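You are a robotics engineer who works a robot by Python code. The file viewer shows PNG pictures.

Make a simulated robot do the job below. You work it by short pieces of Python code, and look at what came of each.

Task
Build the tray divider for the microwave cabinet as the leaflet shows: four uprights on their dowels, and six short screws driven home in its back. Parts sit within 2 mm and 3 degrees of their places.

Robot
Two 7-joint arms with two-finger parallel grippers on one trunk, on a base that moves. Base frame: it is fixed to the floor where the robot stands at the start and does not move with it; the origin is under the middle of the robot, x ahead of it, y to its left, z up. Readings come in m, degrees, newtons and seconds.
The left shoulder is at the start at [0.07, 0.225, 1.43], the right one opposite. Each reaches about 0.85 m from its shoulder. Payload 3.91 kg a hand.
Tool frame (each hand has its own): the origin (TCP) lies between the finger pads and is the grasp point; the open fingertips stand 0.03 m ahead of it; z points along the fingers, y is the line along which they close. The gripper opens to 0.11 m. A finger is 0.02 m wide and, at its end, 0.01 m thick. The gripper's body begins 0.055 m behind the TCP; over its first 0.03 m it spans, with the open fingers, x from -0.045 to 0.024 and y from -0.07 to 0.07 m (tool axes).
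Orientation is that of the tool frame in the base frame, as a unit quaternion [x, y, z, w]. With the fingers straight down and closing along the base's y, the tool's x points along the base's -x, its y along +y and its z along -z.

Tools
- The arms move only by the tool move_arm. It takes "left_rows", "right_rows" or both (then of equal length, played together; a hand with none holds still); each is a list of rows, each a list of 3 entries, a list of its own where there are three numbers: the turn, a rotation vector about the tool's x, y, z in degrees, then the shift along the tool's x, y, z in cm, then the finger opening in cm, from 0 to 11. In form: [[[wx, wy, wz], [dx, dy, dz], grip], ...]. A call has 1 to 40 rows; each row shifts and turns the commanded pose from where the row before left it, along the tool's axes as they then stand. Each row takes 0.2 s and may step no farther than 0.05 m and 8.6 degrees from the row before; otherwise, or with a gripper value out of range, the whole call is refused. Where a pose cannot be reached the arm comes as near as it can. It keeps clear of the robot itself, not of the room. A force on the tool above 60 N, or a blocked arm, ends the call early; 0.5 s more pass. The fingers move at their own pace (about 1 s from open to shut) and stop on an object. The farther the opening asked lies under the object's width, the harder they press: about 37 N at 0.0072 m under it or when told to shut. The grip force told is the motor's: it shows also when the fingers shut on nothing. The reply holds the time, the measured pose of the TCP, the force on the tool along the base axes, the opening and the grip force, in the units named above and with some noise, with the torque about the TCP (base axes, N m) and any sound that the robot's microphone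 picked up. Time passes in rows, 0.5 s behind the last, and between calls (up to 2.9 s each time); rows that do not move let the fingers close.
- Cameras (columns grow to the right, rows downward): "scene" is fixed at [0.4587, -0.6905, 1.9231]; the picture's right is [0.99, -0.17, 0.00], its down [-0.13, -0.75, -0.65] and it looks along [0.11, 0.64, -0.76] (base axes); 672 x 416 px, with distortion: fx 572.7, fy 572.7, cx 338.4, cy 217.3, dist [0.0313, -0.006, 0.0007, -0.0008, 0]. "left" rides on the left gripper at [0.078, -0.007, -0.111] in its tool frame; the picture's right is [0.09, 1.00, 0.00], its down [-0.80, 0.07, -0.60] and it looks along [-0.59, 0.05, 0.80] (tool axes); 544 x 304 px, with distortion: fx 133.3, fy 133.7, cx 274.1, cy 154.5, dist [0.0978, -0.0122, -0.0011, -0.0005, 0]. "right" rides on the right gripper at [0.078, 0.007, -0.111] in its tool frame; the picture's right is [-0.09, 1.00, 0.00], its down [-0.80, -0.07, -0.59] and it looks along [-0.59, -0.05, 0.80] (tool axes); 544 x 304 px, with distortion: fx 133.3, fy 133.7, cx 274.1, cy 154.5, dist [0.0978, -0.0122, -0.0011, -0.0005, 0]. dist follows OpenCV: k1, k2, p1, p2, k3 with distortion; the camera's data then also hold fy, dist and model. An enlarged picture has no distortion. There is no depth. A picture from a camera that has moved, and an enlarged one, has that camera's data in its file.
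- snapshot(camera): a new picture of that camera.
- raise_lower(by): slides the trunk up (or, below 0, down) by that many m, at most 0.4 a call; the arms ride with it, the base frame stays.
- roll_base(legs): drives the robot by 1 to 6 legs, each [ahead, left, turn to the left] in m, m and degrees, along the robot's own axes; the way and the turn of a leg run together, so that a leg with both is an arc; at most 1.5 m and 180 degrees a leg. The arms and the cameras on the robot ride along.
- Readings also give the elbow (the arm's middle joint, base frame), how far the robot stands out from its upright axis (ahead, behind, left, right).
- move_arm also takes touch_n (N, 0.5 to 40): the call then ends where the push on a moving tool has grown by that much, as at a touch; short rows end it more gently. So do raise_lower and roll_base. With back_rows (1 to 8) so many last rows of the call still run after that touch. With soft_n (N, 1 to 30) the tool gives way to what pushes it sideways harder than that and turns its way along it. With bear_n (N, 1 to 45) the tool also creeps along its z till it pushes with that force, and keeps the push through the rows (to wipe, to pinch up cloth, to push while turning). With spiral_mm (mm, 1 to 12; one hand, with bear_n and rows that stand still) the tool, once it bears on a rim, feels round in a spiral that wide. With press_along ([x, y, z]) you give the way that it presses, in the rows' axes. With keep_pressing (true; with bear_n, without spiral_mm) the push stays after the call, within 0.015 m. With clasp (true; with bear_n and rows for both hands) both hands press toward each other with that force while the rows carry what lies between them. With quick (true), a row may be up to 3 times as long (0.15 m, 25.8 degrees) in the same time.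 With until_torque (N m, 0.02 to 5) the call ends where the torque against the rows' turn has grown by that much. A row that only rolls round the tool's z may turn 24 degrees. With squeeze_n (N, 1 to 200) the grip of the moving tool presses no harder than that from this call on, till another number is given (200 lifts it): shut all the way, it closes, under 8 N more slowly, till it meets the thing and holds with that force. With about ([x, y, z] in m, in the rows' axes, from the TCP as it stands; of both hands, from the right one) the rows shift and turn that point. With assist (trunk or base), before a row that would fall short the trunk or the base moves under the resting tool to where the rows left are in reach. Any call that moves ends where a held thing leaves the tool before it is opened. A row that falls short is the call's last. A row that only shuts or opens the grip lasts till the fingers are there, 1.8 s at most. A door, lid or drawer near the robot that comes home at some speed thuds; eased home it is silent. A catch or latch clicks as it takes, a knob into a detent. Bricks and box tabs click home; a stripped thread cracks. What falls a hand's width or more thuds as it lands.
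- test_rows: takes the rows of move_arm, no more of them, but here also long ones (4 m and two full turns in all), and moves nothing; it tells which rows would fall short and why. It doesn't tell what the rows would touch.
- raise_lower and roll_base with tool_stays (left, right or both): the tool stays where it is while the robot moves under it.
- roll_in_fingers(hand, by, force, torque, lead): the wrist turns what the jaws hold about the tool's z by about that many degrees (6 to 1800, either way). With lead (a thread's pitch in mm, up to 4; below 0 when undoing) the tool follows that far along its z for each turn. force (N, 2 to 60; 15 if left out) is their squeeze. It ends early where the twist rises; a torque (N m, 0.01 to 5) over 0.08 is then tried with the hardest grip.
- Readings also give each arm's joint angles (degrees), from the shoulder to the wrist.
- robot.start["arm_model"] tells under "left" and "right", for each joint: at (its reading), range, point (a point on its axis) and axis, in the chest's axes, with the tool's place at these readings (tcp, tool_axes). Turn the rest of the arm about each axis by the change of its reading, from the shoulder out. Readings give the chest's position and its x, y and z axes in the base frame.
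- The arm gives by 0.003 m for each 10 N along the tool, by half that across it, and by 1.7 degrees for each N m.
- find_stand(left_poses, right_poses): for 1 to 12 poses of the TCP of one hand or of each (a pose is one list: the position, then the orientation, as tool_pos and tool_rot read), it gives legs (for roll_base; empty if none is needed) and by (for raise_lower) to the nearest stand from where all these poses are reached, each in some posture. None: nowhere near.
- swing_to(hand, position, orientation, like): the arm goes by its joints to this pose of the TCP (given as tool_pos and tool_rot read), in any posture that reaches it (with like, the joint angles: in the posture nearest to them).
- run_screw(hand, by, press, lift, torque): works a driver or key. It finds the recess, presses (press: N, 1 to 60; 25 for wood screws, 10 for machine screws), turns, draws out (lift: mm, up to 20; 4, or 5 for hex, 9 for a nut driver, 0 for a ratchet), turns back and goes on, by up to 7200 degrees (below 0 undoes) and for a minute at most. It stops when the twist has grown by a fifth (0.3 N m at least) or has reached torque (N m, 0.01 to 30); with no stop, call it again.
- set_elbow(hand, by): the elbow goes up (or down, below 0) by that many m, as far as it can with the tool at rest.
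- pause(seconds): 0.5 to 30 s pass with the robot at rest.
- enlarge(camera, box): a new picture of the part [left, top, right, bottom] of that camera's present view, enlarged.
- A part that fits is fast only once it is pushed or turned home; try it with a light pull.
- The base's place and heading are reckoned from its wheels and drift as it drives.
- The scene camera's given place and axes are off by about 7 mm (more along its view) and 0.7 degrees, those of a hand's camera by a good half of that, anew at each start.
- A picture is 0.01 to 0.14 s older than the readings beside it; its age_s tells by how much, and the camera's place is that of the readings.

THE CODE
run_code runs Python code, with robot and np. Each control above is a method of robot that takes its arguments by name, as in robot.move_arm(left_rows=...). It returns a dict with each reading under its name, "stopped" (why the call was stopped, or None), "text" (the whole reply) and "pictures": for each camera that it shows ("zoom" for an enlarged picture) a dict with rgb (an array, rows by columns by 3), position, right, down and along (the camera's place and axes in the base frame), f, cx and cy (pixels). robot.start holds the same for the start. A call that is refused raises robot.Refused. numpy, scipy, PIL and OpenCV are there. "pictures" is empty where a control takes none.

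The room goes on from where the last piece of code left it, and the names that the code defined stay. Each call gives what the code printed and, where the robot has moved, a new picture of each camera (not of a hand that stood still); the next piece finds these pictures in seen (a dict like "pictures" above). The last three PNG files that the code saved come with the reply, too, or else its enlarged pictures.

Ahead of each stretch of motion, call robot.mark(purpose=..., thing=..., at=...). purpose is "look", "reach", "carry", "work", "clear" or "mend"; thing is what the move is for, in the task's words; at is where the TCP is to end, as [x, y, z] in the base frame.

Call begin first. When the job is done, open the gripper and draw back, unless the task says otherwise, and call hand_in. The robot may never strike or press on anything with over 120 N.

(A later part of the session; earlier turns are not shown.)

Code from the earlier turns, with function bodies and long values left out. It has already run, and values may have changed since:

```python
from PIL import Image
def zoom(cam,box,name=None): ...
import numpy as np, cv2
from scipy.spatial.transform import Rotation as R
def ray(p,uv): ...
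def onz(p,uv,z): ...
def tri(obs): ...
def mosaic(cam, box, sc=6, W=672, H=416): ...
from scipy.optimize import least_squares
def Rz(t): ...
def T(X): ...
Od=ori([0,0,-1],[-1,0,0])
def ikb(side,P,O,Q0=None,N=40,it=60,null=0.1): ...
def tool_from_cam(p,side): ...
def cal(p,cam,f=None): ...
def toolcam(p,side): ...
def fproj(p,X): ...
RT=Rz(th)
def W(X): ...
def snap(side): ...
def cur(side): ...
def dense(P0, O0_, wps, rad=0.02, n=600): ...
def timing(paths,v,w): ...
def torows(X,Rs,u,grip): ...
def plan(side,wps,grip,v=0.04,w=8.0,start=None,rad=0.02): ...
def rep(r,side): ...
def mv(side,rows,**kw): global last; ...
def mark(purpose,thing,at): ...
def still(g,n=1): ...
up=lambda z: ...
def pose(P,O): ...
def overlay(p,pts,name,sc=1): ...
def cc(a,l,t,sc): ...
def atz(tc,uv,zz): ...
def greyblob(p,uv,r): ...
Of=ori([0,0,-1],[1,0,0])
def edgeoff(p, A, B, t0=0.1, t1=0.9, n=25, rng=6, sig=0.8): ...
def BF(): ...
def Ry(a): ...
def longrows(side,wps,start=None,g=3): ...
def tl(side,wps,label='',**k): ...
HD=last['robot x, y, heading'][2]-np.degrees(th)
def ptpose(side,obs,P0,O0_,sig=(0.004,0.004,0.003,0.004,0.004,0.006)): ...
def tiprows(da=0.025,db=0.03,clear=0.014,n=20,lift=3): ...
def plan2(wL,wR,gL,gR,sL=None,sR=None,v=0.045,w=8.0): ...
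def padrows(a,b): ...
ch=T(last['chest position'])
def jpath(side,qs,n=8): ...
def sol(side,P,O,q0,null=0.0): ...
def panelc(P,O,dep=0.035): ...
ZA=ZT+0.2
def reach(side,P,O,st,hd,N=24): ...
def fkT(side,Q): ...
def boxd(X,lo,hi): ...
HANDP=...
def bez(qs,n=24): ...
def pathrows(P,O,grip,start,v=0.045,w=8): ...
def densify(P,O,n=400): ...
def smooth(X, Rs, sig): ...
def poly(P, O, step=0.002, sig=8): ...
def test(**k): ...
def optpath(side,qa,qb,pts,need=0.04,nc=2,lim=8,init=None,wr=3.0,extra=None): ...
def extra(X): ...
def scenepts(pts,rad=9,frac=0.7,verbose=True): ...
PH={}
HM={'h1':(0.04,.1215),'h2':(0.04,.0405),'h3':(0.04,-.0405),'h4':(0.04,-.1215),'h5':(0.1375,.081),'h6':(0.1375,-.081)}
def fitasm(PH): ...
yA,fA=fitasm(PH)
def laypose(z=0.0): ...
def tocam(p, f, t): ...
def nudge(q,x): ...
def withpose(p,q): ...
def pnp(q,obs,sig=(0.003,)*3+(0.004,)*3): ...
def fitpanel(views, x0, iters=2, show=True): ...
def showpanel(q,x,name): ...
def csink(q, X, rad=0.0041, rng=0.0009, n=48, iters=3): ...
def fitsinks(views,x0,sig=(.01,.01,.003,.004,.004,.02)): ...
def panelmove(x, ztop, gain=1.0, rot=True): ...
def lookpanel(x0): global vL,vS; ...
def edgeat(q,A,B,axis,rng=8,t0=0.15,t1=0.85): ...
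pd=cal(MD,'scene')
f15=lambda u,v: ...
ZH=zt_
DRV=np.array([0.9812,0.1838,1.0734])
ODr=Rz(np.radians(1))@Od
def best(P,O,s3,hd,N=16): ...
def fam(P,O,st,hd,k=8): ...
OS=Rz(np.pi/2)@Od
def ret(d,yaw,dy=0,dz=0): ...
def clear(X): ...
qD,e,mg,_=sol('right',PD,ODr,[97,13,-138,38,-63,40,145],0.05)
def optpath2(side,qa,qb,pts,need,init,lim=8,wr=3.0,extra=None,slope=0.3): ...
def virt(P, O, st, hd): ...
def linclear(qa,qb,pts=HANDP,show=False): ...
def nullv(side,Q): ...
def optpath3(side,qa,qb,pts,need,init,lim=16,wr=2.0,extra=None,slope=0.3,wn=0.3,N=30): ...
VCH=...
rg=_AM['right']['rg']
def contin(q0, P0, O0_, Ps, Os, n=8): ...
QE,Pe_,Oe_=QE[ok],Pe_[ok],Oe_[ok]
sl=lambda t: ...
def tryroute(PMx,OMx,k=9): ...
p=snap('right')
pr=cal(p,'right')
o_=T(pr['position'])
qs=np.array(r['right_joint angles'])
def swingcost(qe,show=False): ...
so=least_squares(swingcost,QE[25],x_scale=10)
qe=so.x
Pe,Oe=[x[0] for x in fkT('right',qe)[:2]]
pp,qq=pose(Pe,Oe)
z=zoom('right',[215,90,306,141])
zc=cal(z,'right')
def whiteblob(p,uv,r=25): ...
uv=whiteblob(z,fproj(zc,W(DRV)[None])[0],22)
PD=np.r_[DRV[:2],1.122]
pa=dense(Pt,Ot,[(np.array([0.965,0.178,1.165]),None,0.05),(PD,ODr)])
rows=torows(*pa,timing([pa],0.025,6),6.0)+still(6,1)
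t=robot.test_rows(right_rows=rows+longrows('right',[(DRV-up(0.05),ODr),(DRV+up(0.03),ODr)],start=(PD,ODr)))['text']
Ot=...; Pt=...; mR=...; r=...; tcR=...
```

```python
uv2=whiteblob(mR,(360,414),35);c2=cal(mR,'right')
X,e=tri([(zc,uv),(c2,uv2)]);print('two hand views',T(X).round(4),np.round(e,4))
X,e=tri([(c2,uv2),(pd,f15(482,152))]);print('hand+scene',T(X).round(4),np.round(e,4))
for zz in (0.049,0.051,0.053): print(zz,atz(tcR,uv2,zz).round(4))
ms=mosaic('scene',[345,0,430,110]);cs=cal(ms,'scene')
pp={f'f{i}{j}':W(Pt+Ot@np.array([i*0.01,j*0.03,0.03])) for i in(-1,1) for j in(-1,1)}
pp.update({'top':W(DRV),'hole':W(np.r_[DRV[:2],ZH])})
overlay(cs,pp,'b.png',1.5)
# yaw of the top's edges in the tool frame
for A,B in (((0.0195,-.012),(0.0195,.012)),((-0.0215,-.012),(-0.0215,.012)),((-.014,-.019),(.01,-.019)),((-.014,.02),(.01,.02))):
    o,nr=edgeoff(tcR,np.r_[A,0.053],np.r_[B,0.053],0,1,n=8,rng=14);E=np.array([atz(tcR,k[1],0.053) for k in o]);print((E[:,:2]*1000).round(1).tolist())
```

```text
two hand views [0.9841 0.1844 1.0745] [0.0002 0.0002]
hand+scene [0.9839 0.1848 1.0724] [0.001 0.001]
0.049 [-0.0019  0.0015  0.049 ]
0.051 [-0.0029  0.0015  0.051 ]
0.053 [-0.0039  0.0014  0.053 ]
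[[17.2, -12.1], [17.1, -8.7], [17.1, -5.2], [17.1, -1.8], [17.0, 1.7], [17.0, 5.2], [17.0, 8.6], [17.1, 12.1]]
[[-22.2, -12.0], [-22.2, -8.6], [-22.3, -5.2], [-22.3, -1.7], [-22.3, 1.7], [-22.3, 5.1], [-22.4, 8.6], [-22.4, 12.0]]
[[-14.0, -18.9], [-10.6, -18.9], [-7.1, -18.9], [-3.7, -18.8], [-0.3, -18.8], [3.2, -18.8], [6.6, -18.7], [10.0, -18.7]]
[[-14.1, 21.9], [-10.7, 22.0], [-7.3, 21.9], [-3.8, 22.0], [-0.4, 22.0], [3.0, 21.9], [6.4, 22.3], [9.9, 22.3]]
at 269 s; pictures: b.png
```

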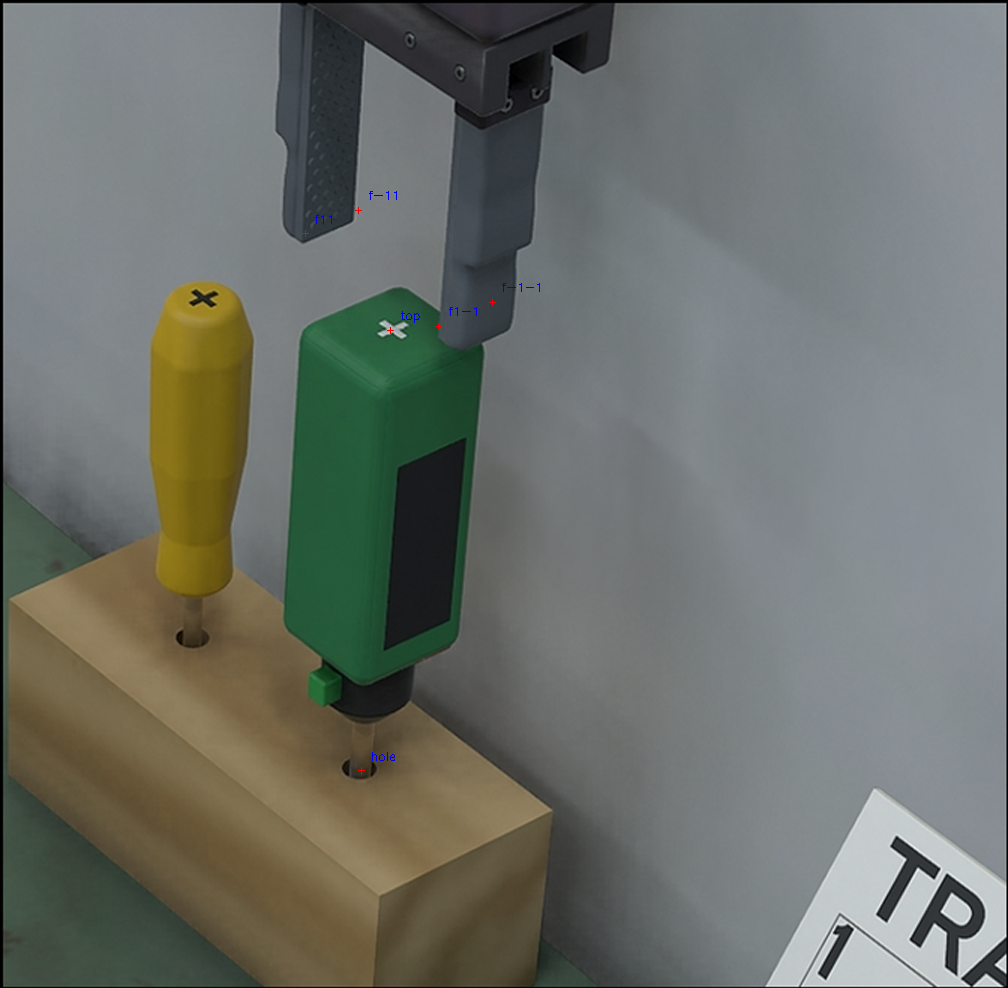

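```python
zh=0.049+(DRV[2]-ZH)
a,b=atz(tcR,(204,134),zh),atz(tcR,(235,326),zh);print('holder corners',a.round(4),b.round(4),'hole',((a+b)/2+[0,0.052,0]).round(4))
for dz in (0.105,0.11):
    print(dz,atz(tcR,(353,203),0.049+dz).round(4))
HOLD=(T(onz(c2,(204,134),ZH))+T(onz(c2,(235,326),ZH)))/2+np.array([0,0.052,0]);print(HOLD)
Pg=Pt+Ot@np.array([-0.0017,0.0014,0.049+0.047]);print(Pg)
rows=plan('right',[(Pt+Ot@np.array([-0.0017,0.0014,0.02]),None),(Pg,Ot)],lambda u,P:6.0 if u<0.5 else 5.2,v=0.022,start=(Pt,Ot))+still(5.2,1)
test(right_rows=rows+[[[0,0,0],[0,0,0.5],5.2]])
```

```text
holder corners [ 0.0344 -0.0496  0.2063] [-0.0358 -0.051   0.2063] hole [-0.0007  0.0017  0.2063]
0.105 [0.0185 0.0021 0.154 ]
0.11 [0.0173 0.002  0.159 ]
[0.98356066 0.18392552 0.91606968]
[0.98337468 0.18426564 1.02812194]
every row is in reach
at 269 s; pictures: scene
```

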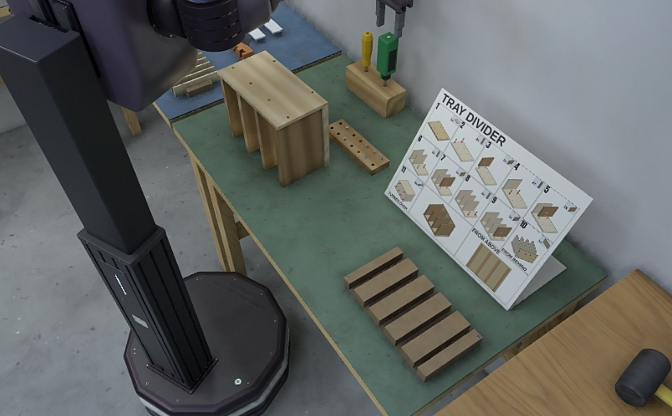

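```python
mark('reach','electric driver',Pg)
r=mv('right',rows)
Pt,Ot=cur('right');print(Pt,np.degrees(R.from_matrix(Ot@ODr.T).as_rotvec()).round(2))
mR=mosaic('right',[215,60,325,175],W=544,H=304);tcR=toolcam(mR,'right')
overlay(tcR,{'hole':(HOLD-Pt)@Ot,**{f'{y},{zz}':np.array([0.02,y,zz]) for y in(-.02,.02) for zz in (0,0.058)}},'a.png')
ms=mosaic('scene',[345,0,430,110]);cs=cal(ms,'scene');overlay(cs,{f'f{i}{j}':W(Pt+Ot@np.array([i*0.01,j*0.036,0.03])) for i in(-1,1) for j in(-1,)},'b.png',1.5)
```

```text
right stopped None | pos [0.9844 0.1853 1.0266] F [ 0.3 -0.3 -0.8] M [-0.01 -0.   -0.02] w 0.0519 0.1 q [79.7, 5.4, -134.4, 14.8, -63.1, 38.9, 136.3] trunk 0.015
    ["right joints allow a turn about the tool's z of: [30.0, -320.0]"]
[0.98370673 0.18473637 1.02700941] [-0.36  0.02 -0.09]
at 272 s; pictures: scene, right, a.png, b.png
```

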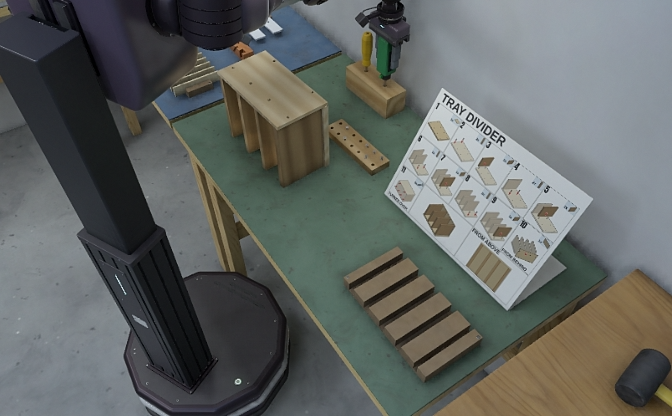

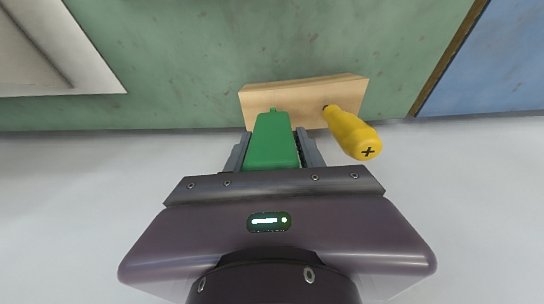

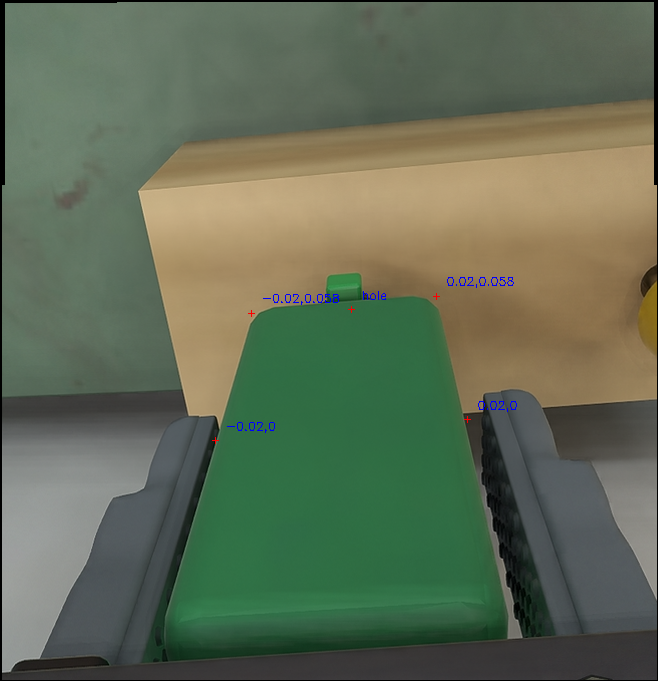

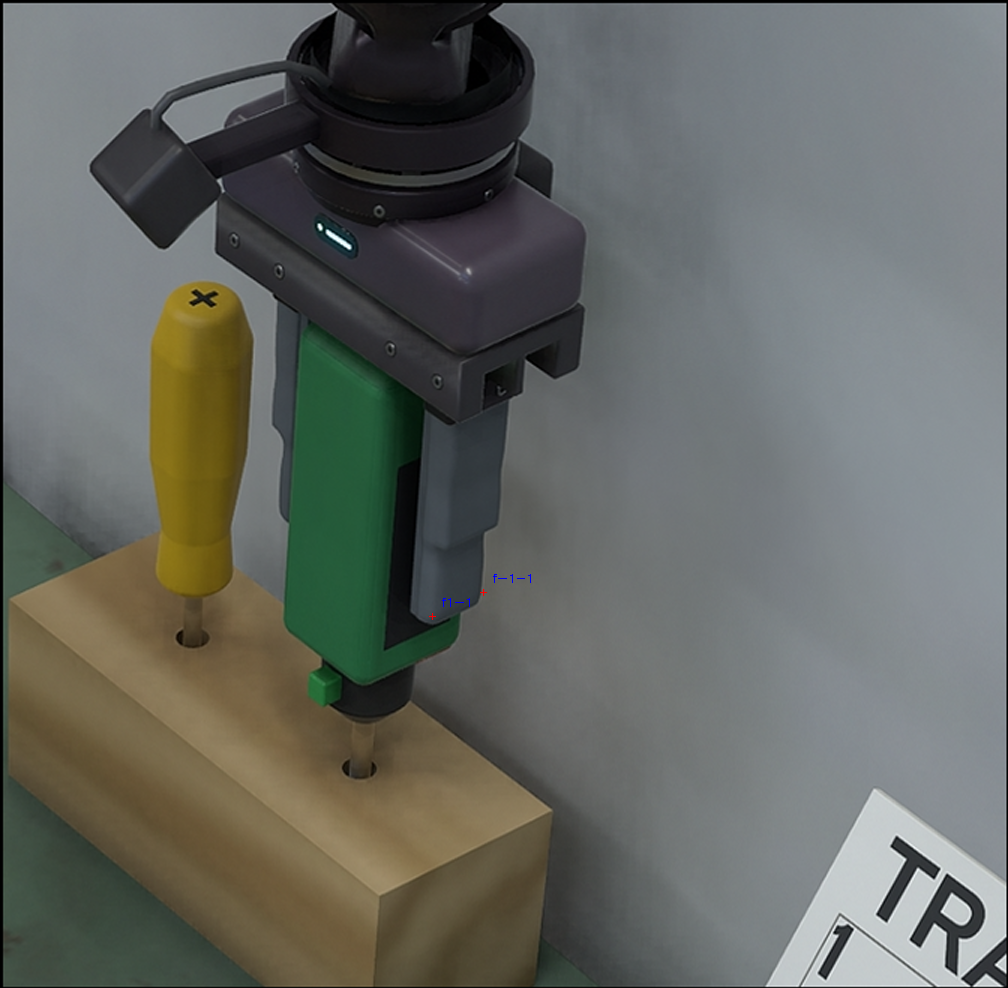

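```python
r=mv('right',[[[0,0,0],[0,0,0.15],5.2]]*4,touch_n=4)
Pseat=cur('right')[0]
r=mv('right',still(0,1)+still(0,2),squeeze_n=200)
Pt,Ot=cur('right');PGRIP,OGRIP=Pt.copy(),Ot.copy();print(Pseat,Pt,np.degrees(R.from_matrix(Ot@ODr.T).as_rotvec()).round(2))
MGR=mosaic('right',[215,60,400,175],W=544,H=304);MGS=mosaic('scene',[345,0,430,110]);Image.fromarray(MGR['rgb']).save('a.png')
```

```text
right stopped stopped in row 4 (right hand): the force on the tool changed by as much as was asked; the commanded pose now lies on the row's line, as far along as the tool got | pos [0.9846 0.1838 1.0216] F [-0.1 -0.9  2.2] M [0.05 0.04 0.  ] w 0.0519 0.1 q [79.2, 5.2, -136.3, 14.9, -61.3, 40.4, 138.1] trunk 0.013
    ["right joints allow a turn about the tool's z of: [30.0, -320.0]", "stopped in row 4 (right hand): the force on the tool changed by as much as was asked; the commanded pose now lies on the row's line, as far along as the tool got"]
right stopped None | pos [0.9848 0.1841 1.0216] F [-0.1  0.2  1.6] M [0.04 0.   0.  ] w 0.0419 37.2 q [79.2, 4.9, -137.7, 14.8, -60.7, 41.6, 138.9] trunk 0.013
    ["right joints allow a turn about the tool's z of: [30.0, -320.0]"]
[0.98454183 0.18365791 1.02123189] [0.98292068 0.184928   1.02101803] [-0.35  0.16 -0.23]
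at 274 s; pictures: scene, right, a.png
```

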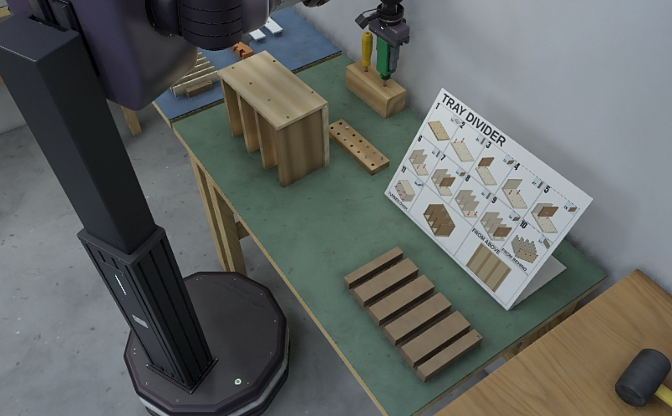

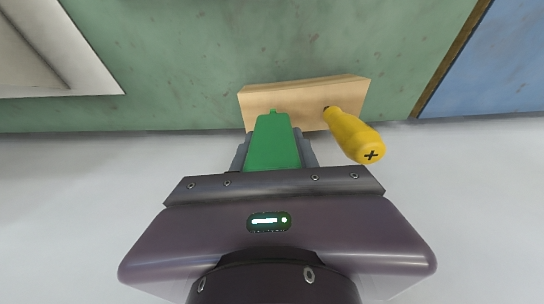

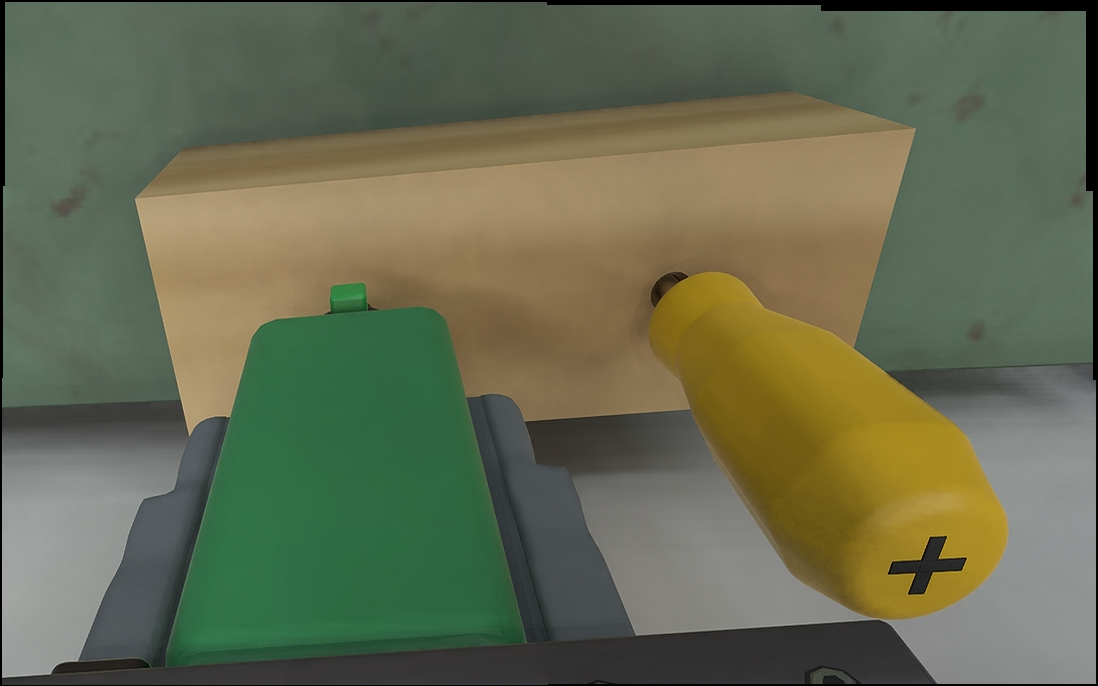

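```python
Pl_=Pt+up(0.088)
mark('carry','electric driver',Pl_)
rows=plan('right',[(Pl_,Ot)],0,v=0.018,start=(Pt,Ot))+still(0,2)
r=mv('right',rows);print(r['right_mean force'])
Pt,Ot=cur('right');print(Pt,np.degrees(R.from_matrix(Ot@ODr.T).as_rotvec()).round(2))
mR=mosaic('right',[228,70,320,130],W=544,H=304);tcR=toolcam(mR,'right');overlay(tcR,{f'{zz}':np.array([0,0,zz]) for zz in(0.14,0.17,0.2)},'a.png',2)
ms=mosaic('scene',[335,15,447,100]);Image.fromarray(cv2.resize(ms['rgb'],None,fx=2,fy=2,interpolation=cv2.INTER_CUBIC)).save('b.png')
mL=mosaic('left',[290,0,390,70],W=544,H=304);Image.fromarray(cv2.resize(mL['rgb'],None,fx=2,fy=2,interpolation=cv2.INTER_CUBIC)).save('l.png')
```

```text
right stopped None | pos [0.9837 0.1843 1.1092] F [-0.1  0.4 -3.5] M [-0.02  0.01  0.01] w 0.0419 36.7 q [92.1, 14.4, -122.6, 31.8, -73.7, 27.8, 133.9] trunk 0.013
    ["right joints allow a turn about the tool's z of: [50.0, -320.0]"]
[-0.36, -0.48, -3.04]
[0.98342575 0.18469089 1.10991499] [-0.38  0.17 -0.1 ]
at 276 s; pictures: scene, right, a.png, b.png, l.png
```

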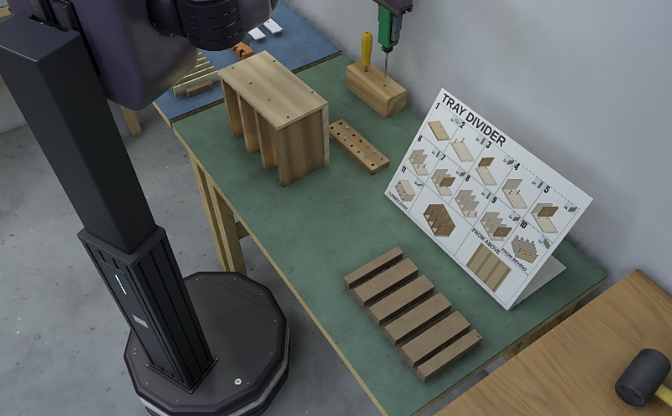

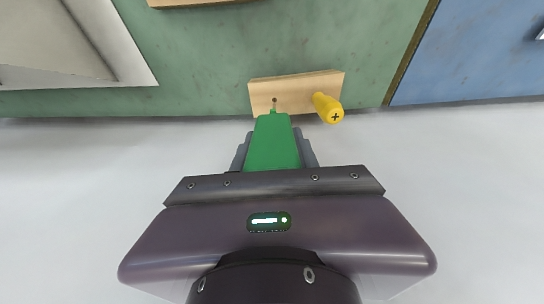

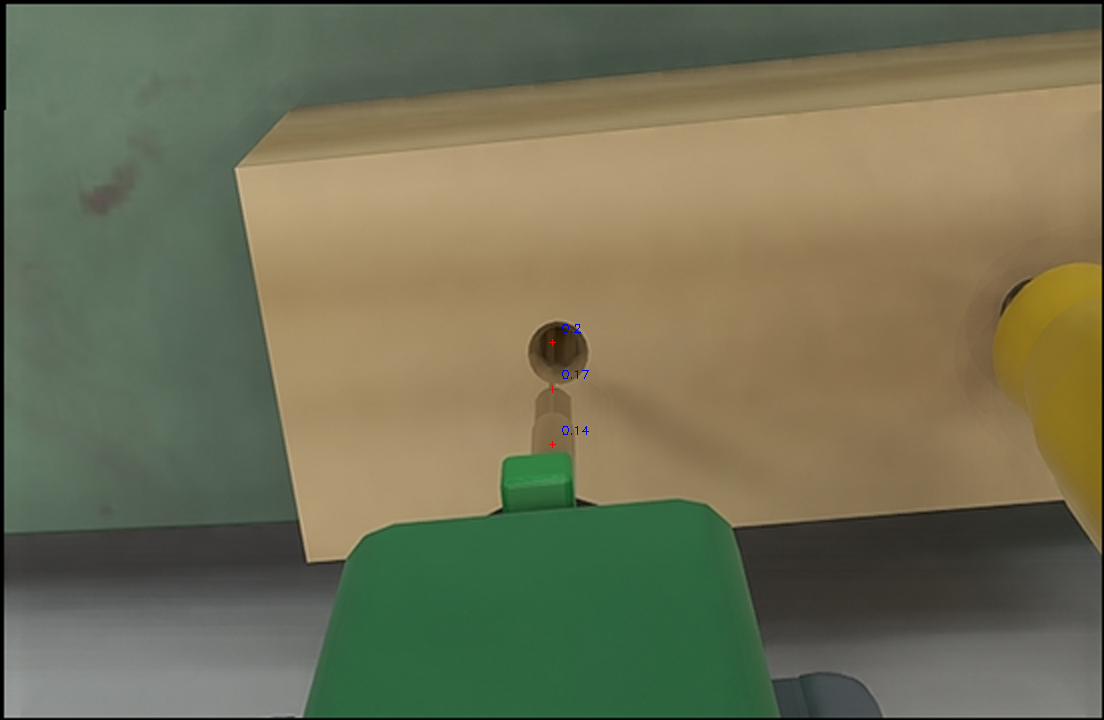

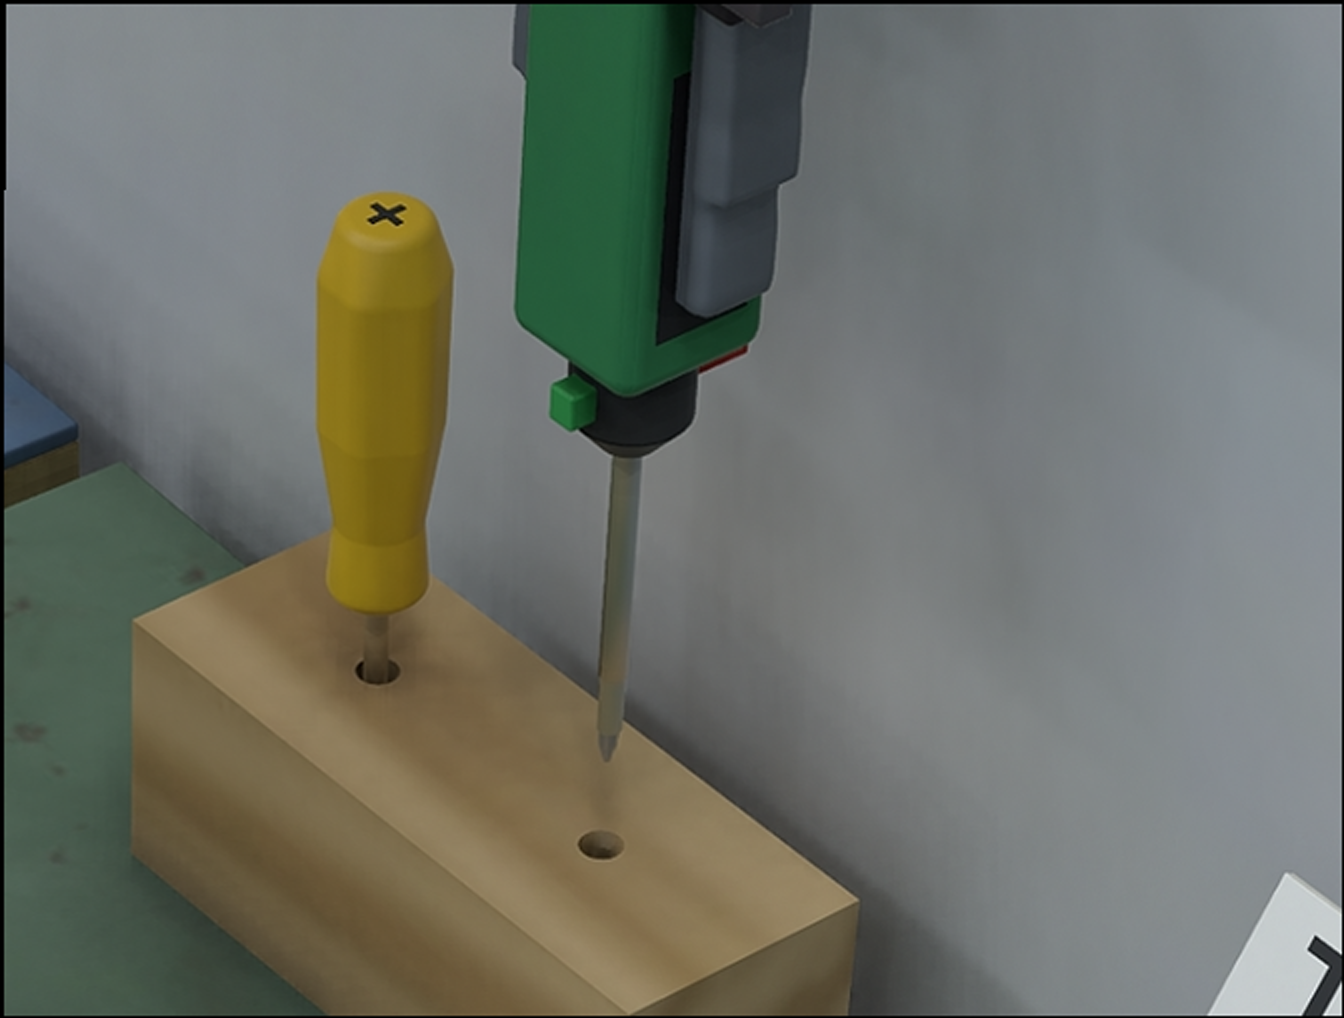

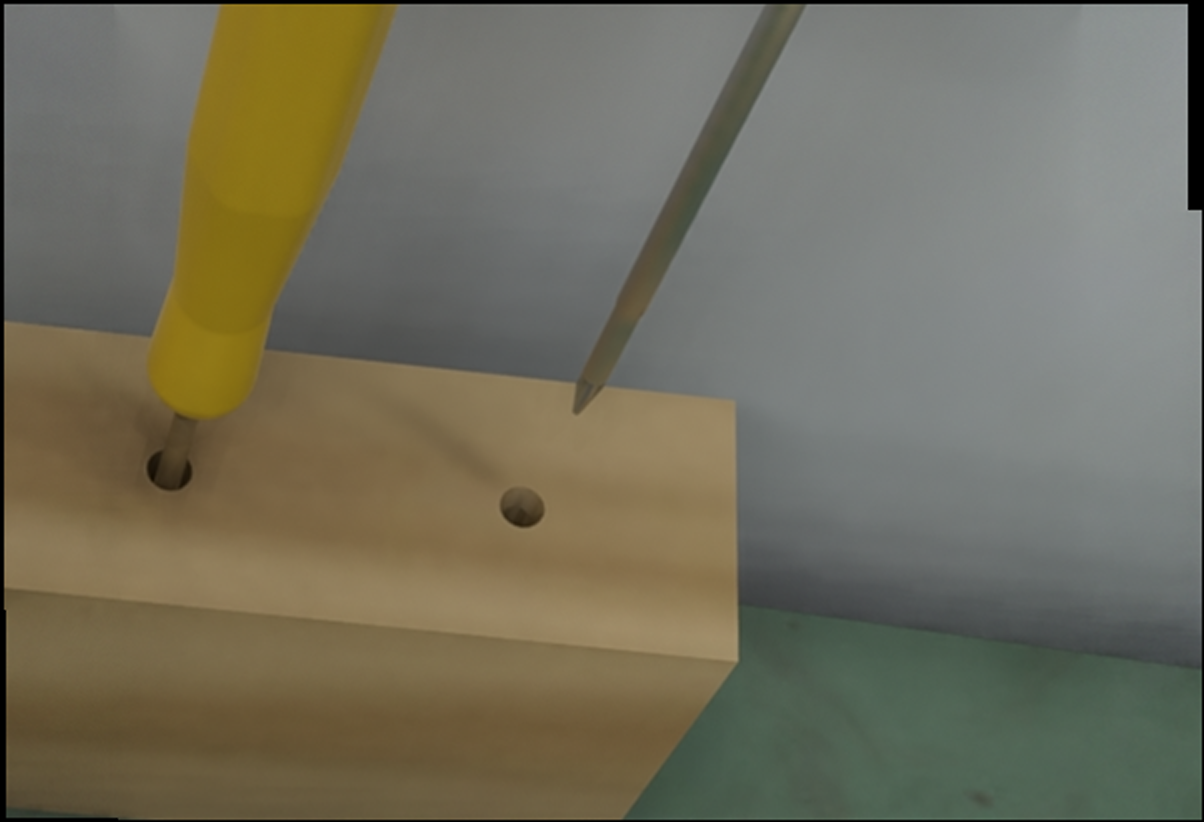

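```python
h2_=lambda u,v:cc((u,v),0,0,2)
cs,cl,cr=cal(ms,'scene'),cal(mL,'left'),cal(mR,'right')
def shiftto(p,uv,X):
    # move the camera sideways so that uv shows X
    q=dict(p);q['position']=np.array(p['position'])+(X-onz(p,uv,X[2]));return q
Hh=onz(cr,h2_(558,352),ZH);print('hole by right',T(Hh).round(4),'scene',T(onz(cs,h2_(601,845),ZH)).round(4),'left',T(onz(cl,h2_(521,507),ZH)).round(4))
X,e=tri([(shiftto(cs,h2_(601,845),Hh),h2_(607,763)),(shiftto(cl,h2_(521,507),Hh),h2_(576,414))]);print(T(X).round(4),np.round(e,4))
Pc_,Oc_=tool_from_cam(mR,'right');print('tip in tool',((X-Pc_)@Oc_).round(4))
# silhouette in the hand camera
for zz in (0.161,0.163,0.165): print(zz,atz(tcR,h2_(553,386),zz).round(4),atz(tcR,h2_(535,405),zz).round(4),atz(tcR,h2_(571,403),zz).round(4))
Xc,e=tri([(shiftto(cs,h2_(601,845),Hh),h2_(627,457)),(shiftto(cl,h2_(521,507),Hh),h2_(783,3))]);print('shaft',((Xc-Pc_)@Oc_).round(4),np.round(e,4))
HOLDR=T(Hh)
```

```text
hole by right [0.9831 0.1845 0.9161] scene [0.9819 0.1845 0.9161] left [0.9857 0.181  0.9161]
[0.9823 0.1834 0.9406] [0. 0.]
tip in tool [ 0.0007 -0.0002  0.1693]
0.161 [0.003  0.0004 0.161 ] [ 0.0002 -0.0028  0.161 ] [-0.      0.0032  0.161 ]
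0.163 [0.0024 0.0004 0.163 ] [-0.0004 -0.0029  0.163 ] [-0.0006  0.0031  0.163 ]
0.165 [0.0018 0.0003 0.165 ] [-0.001 -0.003  0.165] [-0.0012  0.0031  0.165 ]
shaft [0.0002 0.0011 0.0891] [0.0015 0.0015]
at 276 s; pictures: none, as the robot has not moved
```

```python
TIP=np.array([0.0005,0.0001,0.1693]);ZP=ZA+0.009
def marg(P,O,st,hd,q0):
    Rm_=Rz(np.radians(hd));best_=(-999,None)
    Q0=np.array(q0)+np.random.RandomState(0).uniform(-15,15,(8,7))
    q,e,mg,el=ikb('right',Rm_.T@(np.array(P)-st),Rm_.T@O,Q0=Q0,it=50,null=0.3);return (int(mg) if e<1e-3 else -int(e*1000)),q
tg={k:np.r_[PH[k][:2],1.24] for k in PH};tg['h4u']=np.r_[PH['h4'][:2],1.275];tg['h1u']=np.r_[PH['h1'][:2],1.275]
tg.update(s1=np.array([0.82,0.144,1.04]),s6=np.array([0.82,-0.006,1.04]),n5=np.array([0.79,0.025,1.04]),n5u=np.array([0.79,0.025,1.27]))
print(' '*20,list(tg))
for st,hd in [((0.16,0.13),24),((0.13,0.13),24),((0.13,0.17),24),((0.15,0.10),24),((0.12,0.10),30),((0.12,0.06),35),((0.15,0.05),30),((0.16,0.06),24),((0.1,0.05),40),((0.14,0.17),15)]:
    s3=np.r_[st,1.431];o_=[marg(P,OS,s3,hd,[115,30,-120,90,-65,25,85]) for P in tg.values()]
    print(st,hd,[x[0] for x in o_],o_[3][1].round(0),o_[0][1].round(0))
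```

```text
['h1', 'h2', 'h3', 'h4', 'h5', 'h6', 'h4u', 'h1u', 's1', 's6', 'n5', 'n5u']
(0.16, 0.13) 24 [8, 13, 10, 4, 10, 7, 3, 7, 12, 13, 13, 1] [ 128.   53. -120.  124.  -79.   20.   91.] [ 118.    6. -114.   87.  -71.   29.  103.]
(0.13, 0.13) 24 [7, 12, 10, 4, 9, 7, 3, 7, 12, 12, 13, 1] [ 127.   51. -121.  118.  -79.   20.   86.] [ 117.    6. -115.   81.  -72.   30.   98.]
(0.13, 0.17) 24 [12, 11, 8, 0, 9, 5, -3, 12, 11, 12, 13, -2] [ 129.   59. -122.  121.  -83.   18.   81.] [ 119.   13. -116.   90.  -71.   28.   99.]
(0.15, 0.1) 24 [2, 13, 11, 7, 4, 8, 6, 1, 11, 12, 13, 2] [ 127.   46. -120.  119.  -77.   21.   93.] [ 116.    0. -114.   77.  -73.   31.  100.]
(0.12, 0.1) 30 [11, 11, 8, 2, 8, 5, 1, 9, 12, 12, 13, -2] [ 128.   55. -122.  118.  -81.   19.   88.] [ 117.    9. -117.   79.  -73.   30.   98.]
(0.12, 0.06) 35 [10, 11, 8, 2, 7, 5, 1, 9, 11, 12, 13, -5] [ 128.   56. -122.  118.  -81.   19.   93.] [ 116.    9. -118.   75.  -74.   31.   99.]
(0.15, 0.05) 30 [1, 12, 11, 7, 4, 8, 6, -3, 11, 13, 13, 1] [ 127.   46. -119.  119.  -77.   21.   99.] [ 115.   -1. -116.   71.  -74.   32.  100.]
(0.16, 0.06) 24 [-74, 10, 13, 10, -54, 10, 9, -82, 8, 13, 13, 4] [ 125.   38. -118.  117.  -74.   22.   99.] [ 113.   -2. -112.   67.  -76.   31.   97.]
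(0.1, 0.05) 40 [9, 9, 6, -5, 6, 3, -9, 8, 12, 12, 12, -15] [ 130.   62. -124.  117.  -84.   17.   90.] [ 116.   15. -120.   75.  -74.   30.   98.]
(0.14, 0.17) 15 [2, 13, 12, 7, 2, 9, 6, 2, 3, 11, 12, 3] [ 126.   45. -120.  115.  -76.   21.   81.] [ 117.    1. -113.   81.  -72.   30.   95.]
at 276 s; pictures: none, as the robot has not moved
```

```python
OS=Rz(np.radians(60))@Od
SP={'sF1':(0.821,0.144),'sN2':(0.790,0.115),'sF4':(0.821,0.054),'sN5':(0.790,0.025),'sF5':(0.821,0.024),'sF6':(0.820,-0.006)}
for back in (0.135,0.155):
    S3=ch-np.array([np.cos(np.radians(HD)),np.sin(np.radians(HD)),0])*back;print(S3)
    for sk,hk in (('sF1','h4'),('sN2','h1'),('sF6','h5'),('sN5','h3'),('sN5','h6')):
        s=np.r_[SP[sk],1.04];h=PH[hk]
        w=[(s+up(0.03),OS),(s,OS),(np.r_[s[:2]+[-0.02,0.02],1.27],OS),(np.r_[h[:2],1.272],OS),(np.r_[h[:2],1.22],OS)]
        w+=[(np.r_[h[:2],1.24]+0.17*(Rr[:,2]-[0,0,1]),Rr@OS) for Rr in R.from_rotvec(np.radians([[3,0,0],[0,3,0],[-3,0,0],[0,-3,0]])).as_matrix()]
        w+=[(np.r_[h[:2],1.25],OS),(np.r_[0.8,0.1,1.24],OS),(s,OS)]
        tl('right',[virt(P,O,S3,HD) for P,O in w],sk+hk,start=(Pt,Ot),g=0)
PPR=fA([0.085,0.07,ZP])
for pit in (45,30):
    O=Ry(-pit)@Of;tl('left',[virt(PPR-O[:,2]*0.03+up(0.03),O,S3,HD),virt(PPR-O[:,2]*0.03,O,S3,HD)],'left%d'%pit)
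```

```text
[0.15019224 0.11260517 1.4311    ]
sF1h4 :: every row is in reach
sN2h1 :: every row is in reach
sF6h5 :: every row is in reach
sN5h3 :: every row is in reach
sN5h6 :: every row is in reach
[0.13190506 0.10450708 1.4311    ]
sF1h4 :: every row is in reach
sN2h1 :: every row is in reach
sF6h5 :: every row is in reach
sN5h3 :: every row is in reach
sN5h6 :: every row is in reach
left45 :: every row is in reach
left30 :: every row is in reach
at 276 s; pictures: scene
```

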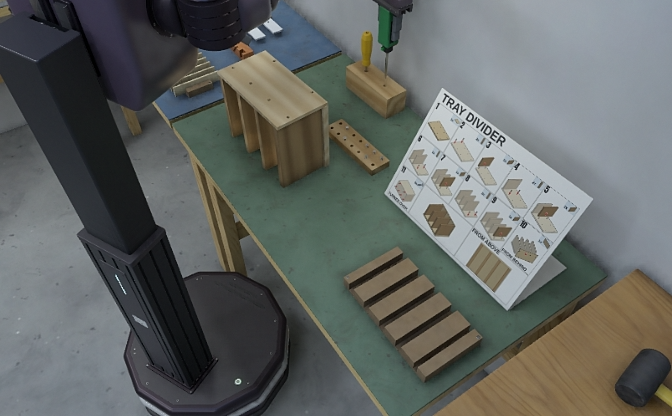

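```python
dv=-np.array([np.cos(np.radians(HD)),np.sin(np.radians(HD)),0])*0.14
mark('carry','electric driver',Pt+dv)
r=robot.roll_base(legs=[[-0.14,0,0]]);last=r;rep(r,'right');rep(r,'left')
print(r['robot x, y, heading'],r['chest position'],r['chest axes'])
ch1,HD1=ch.copy(),HD
ch=T(r['chest position']);ax=T(np.array(r['chest axes'])[0]);HD=np.degrees(np.arctan2(ax[1],ax[0]));Rm=Rz(np.radians(HD));print(ch,HD)
```

```text
right stopped None | pos [0.8526 0.1249 1.1098] F [-0.4 -0.3 -2.9] M [-0.   -0.01  0.02] w 0.0419 36.9 q [92.7, 14.3, -125.0, 32.7, -72.3, 29.7, 135.3] trunk 0.014
left stopped None | pos [0.4932 0.2791 1.145 ] F [ 1.2 -0.3 -0.9] M [ 0.    0.03 -0.04] w 0.0317 0.1 q [10.7, 35.3, -57.9, 135.6, 10.8, -75.9, -145.9] trunk 0.014
[0.0811, 0.1601, 49.1] [0.0863, 0.1631, 1.4296] [[0.6555, 0.7552, -0.003], [-0.7552, 0.6555, 0.0004], [0.0023, 0.002, 1.0]]
[0.14755995 0.11079422 1.4296    ] 23.827728962334046
at 278 s; pictures: scene, right, left
```

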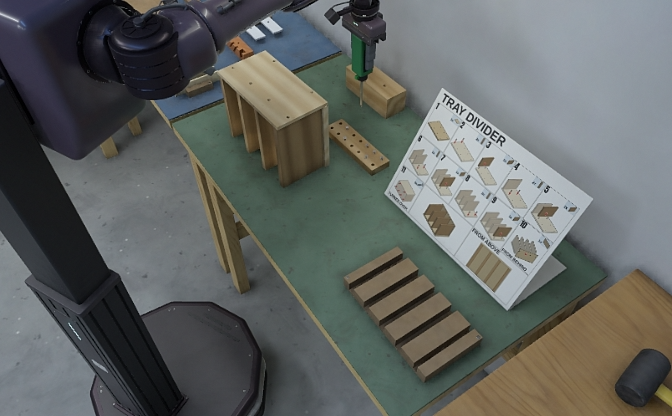

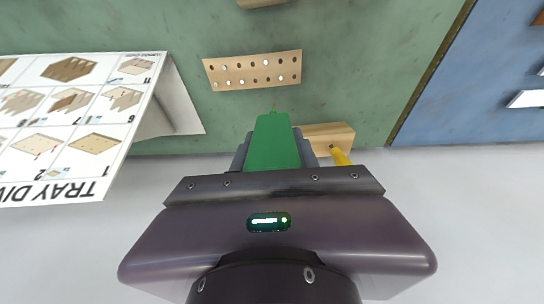

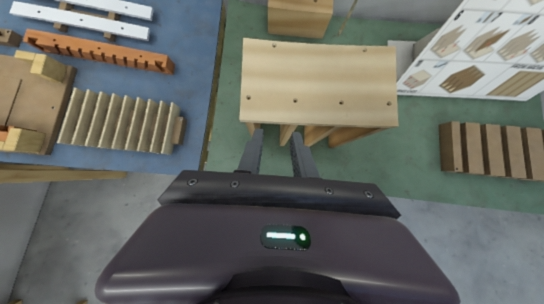

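```python
ZS=0.876
mR=mosaic('right',[195,40,310,100],W=544,H=304);cr=cal(mR,'right');Image.fromarray(cv2.resize(mR['rgb'],None,fx=2,fy=2,interpolation=cv2.INTER_CUBIC)).save('a.png')
ms=mosaic('scene',[310,108,422,178]);cs=cal(ms,'scene');Image.fromarray(cv2.resize(ms['rgb'],None,fx=2,fy=2,interpolation=cv2.INTER_CUBIC)).save('b.png')
SCR={};SCS={}
for k,v in SP.items():
    X=W(np.r_[v,ZS]);
    ur,rr=greyblob(mR,fproj(cr,X[None])[0],22);us,rs_=greyblob(ms,fproj(cs,X[None])[0],18)
    SCR[k]=T(onz(cr,ur,ZS));SCS[k]=T(onz(cs,us,ZS));print(k,SCR[k].round(4),round(rr,1),SCS[k].round(4),round(rs_,1),((SCR[k]-SCS[k])*1000).round(1))
mL=mosaic('left',[235,30,405,135],W=544,H=304);cl=cal(mL,'left')
def tcam(p):
    q=dict(p);q['position']=T(p['position'])
    for k in('right','down','along'): q[k]=T(p[k])
    return q
PP={k:fA(np.r_[np.array(HM[k])+[0.0002,0.0005],ZP]) for k in HM}
overlay(tcam(cl),PP,'l.png')
for k in PP:
    X,rad,uv,n=csink(tcam(cl),PP[k]);print(k,((X-PP[k])*1000).round(1),round(rad*1000,2),n)
```

```text
Traceback (most recent call last):
  File "code168", line 7, in <module>
    ur,rr=greyblob(mR,fproj(cr,X[None])[0],22);us,rs_=greyblob(ms,fproj(cs,X[None])[0],18)
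                                                      ~~~~~~~~^^^^^^^^^^^^^^^^^^^^^^^^^^^^
  File "code34", line 13, in greyblob
    mo=cv2.moments(mm,True);return np.array([u0+mo['m10']/mo['m00'],v0+mo['m01']/mo['m00']]),np.sqrt(mo['m00']/np.pi)
                                                ~~~~~~~~~^~~~~~~~~~
ZeroDivisionError: float division by zero
at 278 s; pictures: a.png, b.png
```

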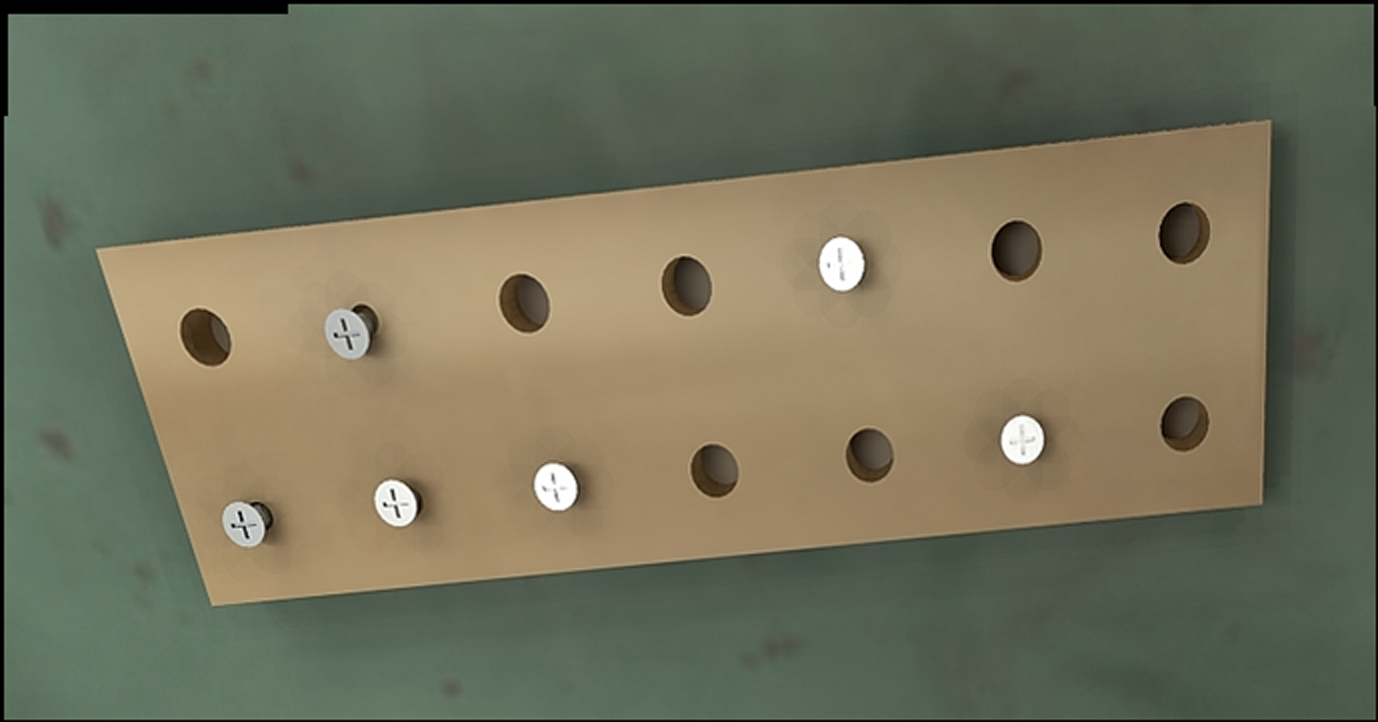

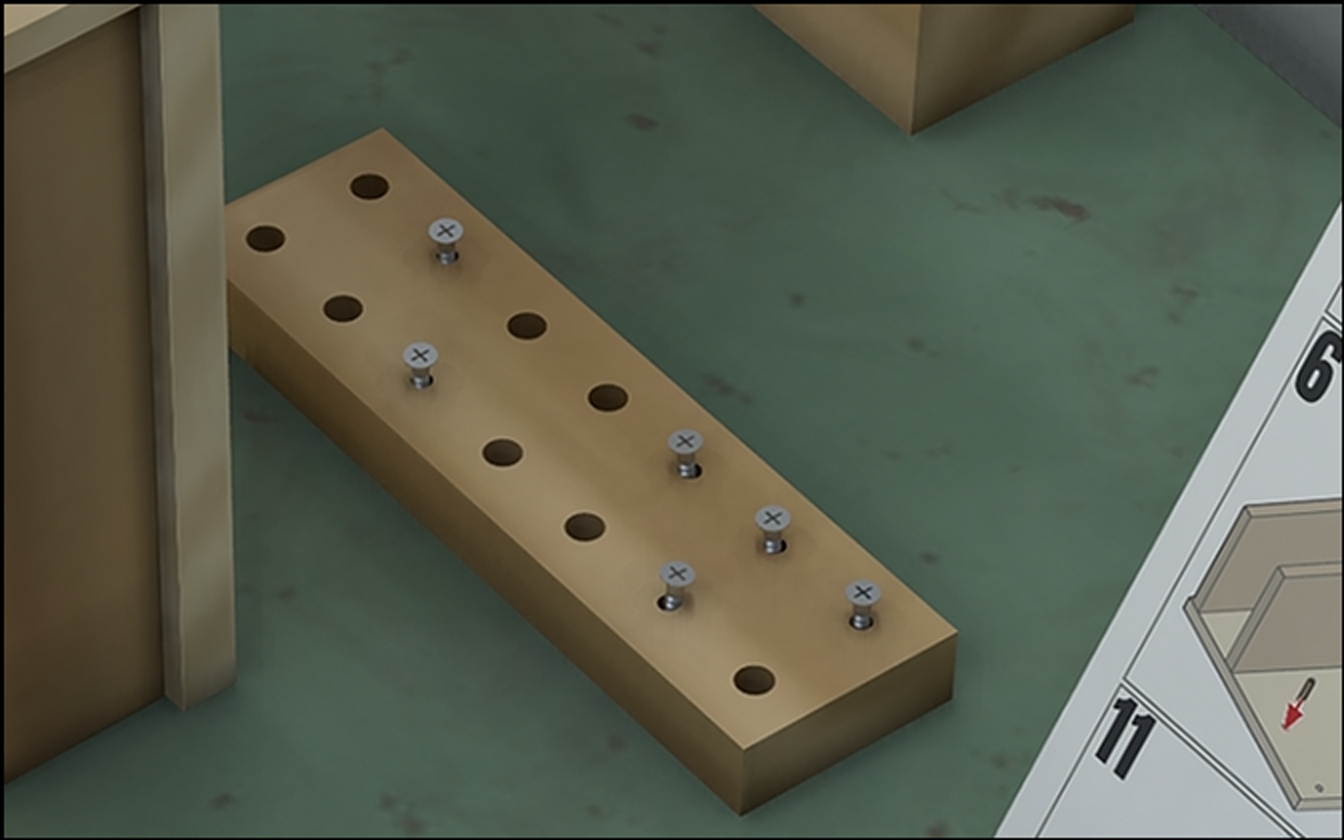

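```python
def tcam(p):
    q=dict(p);q['position']=T(p['position'])
    for k in('right','down','along'): q[k]=T(p[k])
    return q
uR={'sF1':(1022,440),'sN2':(841,264),'sF4':(555,487),'sN5':(346,334),'sF5':(395,502),'sF6':(243,524)}
uS={'sF1':(446,231),'sN2':(420,355),'sF4':(685,441),'sN5':(677,573),'sF5':(772,517),'sF6':(863,592)}
for k in uR:
    ur,rr=greyblob(mR,h2_(*uR[k]),17);SCR[k]=T(onz(cr,ur,ZS));SCS[k]=T(onz(cs,h2_(*uS[k]),ZS));print(k,SCR[k].round(4),round(rr,1),SCS[k].round(4),((SCR[k]-SCS[k])*1000).round(1))
BH={}
for k,(a,b) in {'N0':((1184,233),(265,238)),'N1':((1016,250),(342,308)),'N3':((686,286),(502,452)),'N4':((524,303),(584,526)),'N6':((205,337),(754,680)),'F0':((1184,423),(369,186)),'F2':((869,455),(526,325)),'F3':((714,470),(608,397))}.items():
    BH[k]=T(onz(cs,h2_(*b),0.8667));print(k,BH[k].round(4),((T(onz(cr,h2_(*a),0.8667))-BH[k])*1000).round(1))
mL=mosaic('left',[235,30,405,135],W=544,H=304);cl=cal(mL,'left')
PP={k:fA(np.r_[np.array(HM[k])+[0.0002,0.0005],ZP]) for k in HM}
overlay(tcam(cl),PP,'l.png')
for k in PP:
    X,rad,uv,n=csink(tcam(cl),PP[k]);print(k,((X-PP[k])*1000).round(1),round(rad*1000,2),n)
```

```text
sF1 [0.8193 0.1417 0.876 ] 10.9 [0.8179 0.143  0.876 ] [ 1.3 -1.3  0. ]
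sN2 [0.7896 0.1113 0.876 ] 12.0 [0.7884 0.1128 0.876 ] [ 1.1 -1.5  0. ]
sF4 [0.8204 0.0536 0.876 ] 10.7 [0.8193 0.0552 0.876 ] [ 1.1 -1.7  0. ]
sN5 [0.7932 0.0214 0.876 ] 11.1 [0.7923 0.0231 0.876 ] [ 0.9 -1.7  0. ]
sF5 [0.8208 0.0227 0.876 ] 10.5 [0.8199 0.0246 0.876 ] [ 0.9 -2.   0. ]
sF6 [ 0.8222 -0.0073  0.876 ] 10.2 [ 0.8213 -0.0056  0.876 ] [ 0.8 -1.7  0. ]
N0 [0.7891 0.1743 0.8667] [ 1.  -1.9  0. ]
N1 [0.7894 0.1444 0.8667] [ 0.9 -2.   0. ]
N3 [0.7904 0.0844 0.8667] [ 0.8 -2.2  0. ]
N4 [0.7908 0.0545 0.8667] [ 0.7 -2.3  0. ]
N6 [ 0.7916 -0.0057  0.8667] [ 0.7 -2.3  0. ]
F0 [0.8191 0.1747 0.8667] [ 1. -2.  0.]
F2 [0.8199 0.1148 0.8667] [ 0.9 -2.2  0. ]
F3 [0.8205 0.0847 0.8667] [ 0.7 -2.1  0. ]
h1 [ 1.5 -1.3  0. ] 4.21 39
h2 [ 1.5 -2.1  0. ] 4.21 39
h3 [ 1.4 -2.8  0. ] 4.21 37
h4 [ 0.7 -2.6  0. ] 3.6 15
h5 [ 2.5 -1.8  0. ] 4.22 32
h6 [-1.5  0.9  0. ] 3.95 30
at 278 s; pictures: l.png
```

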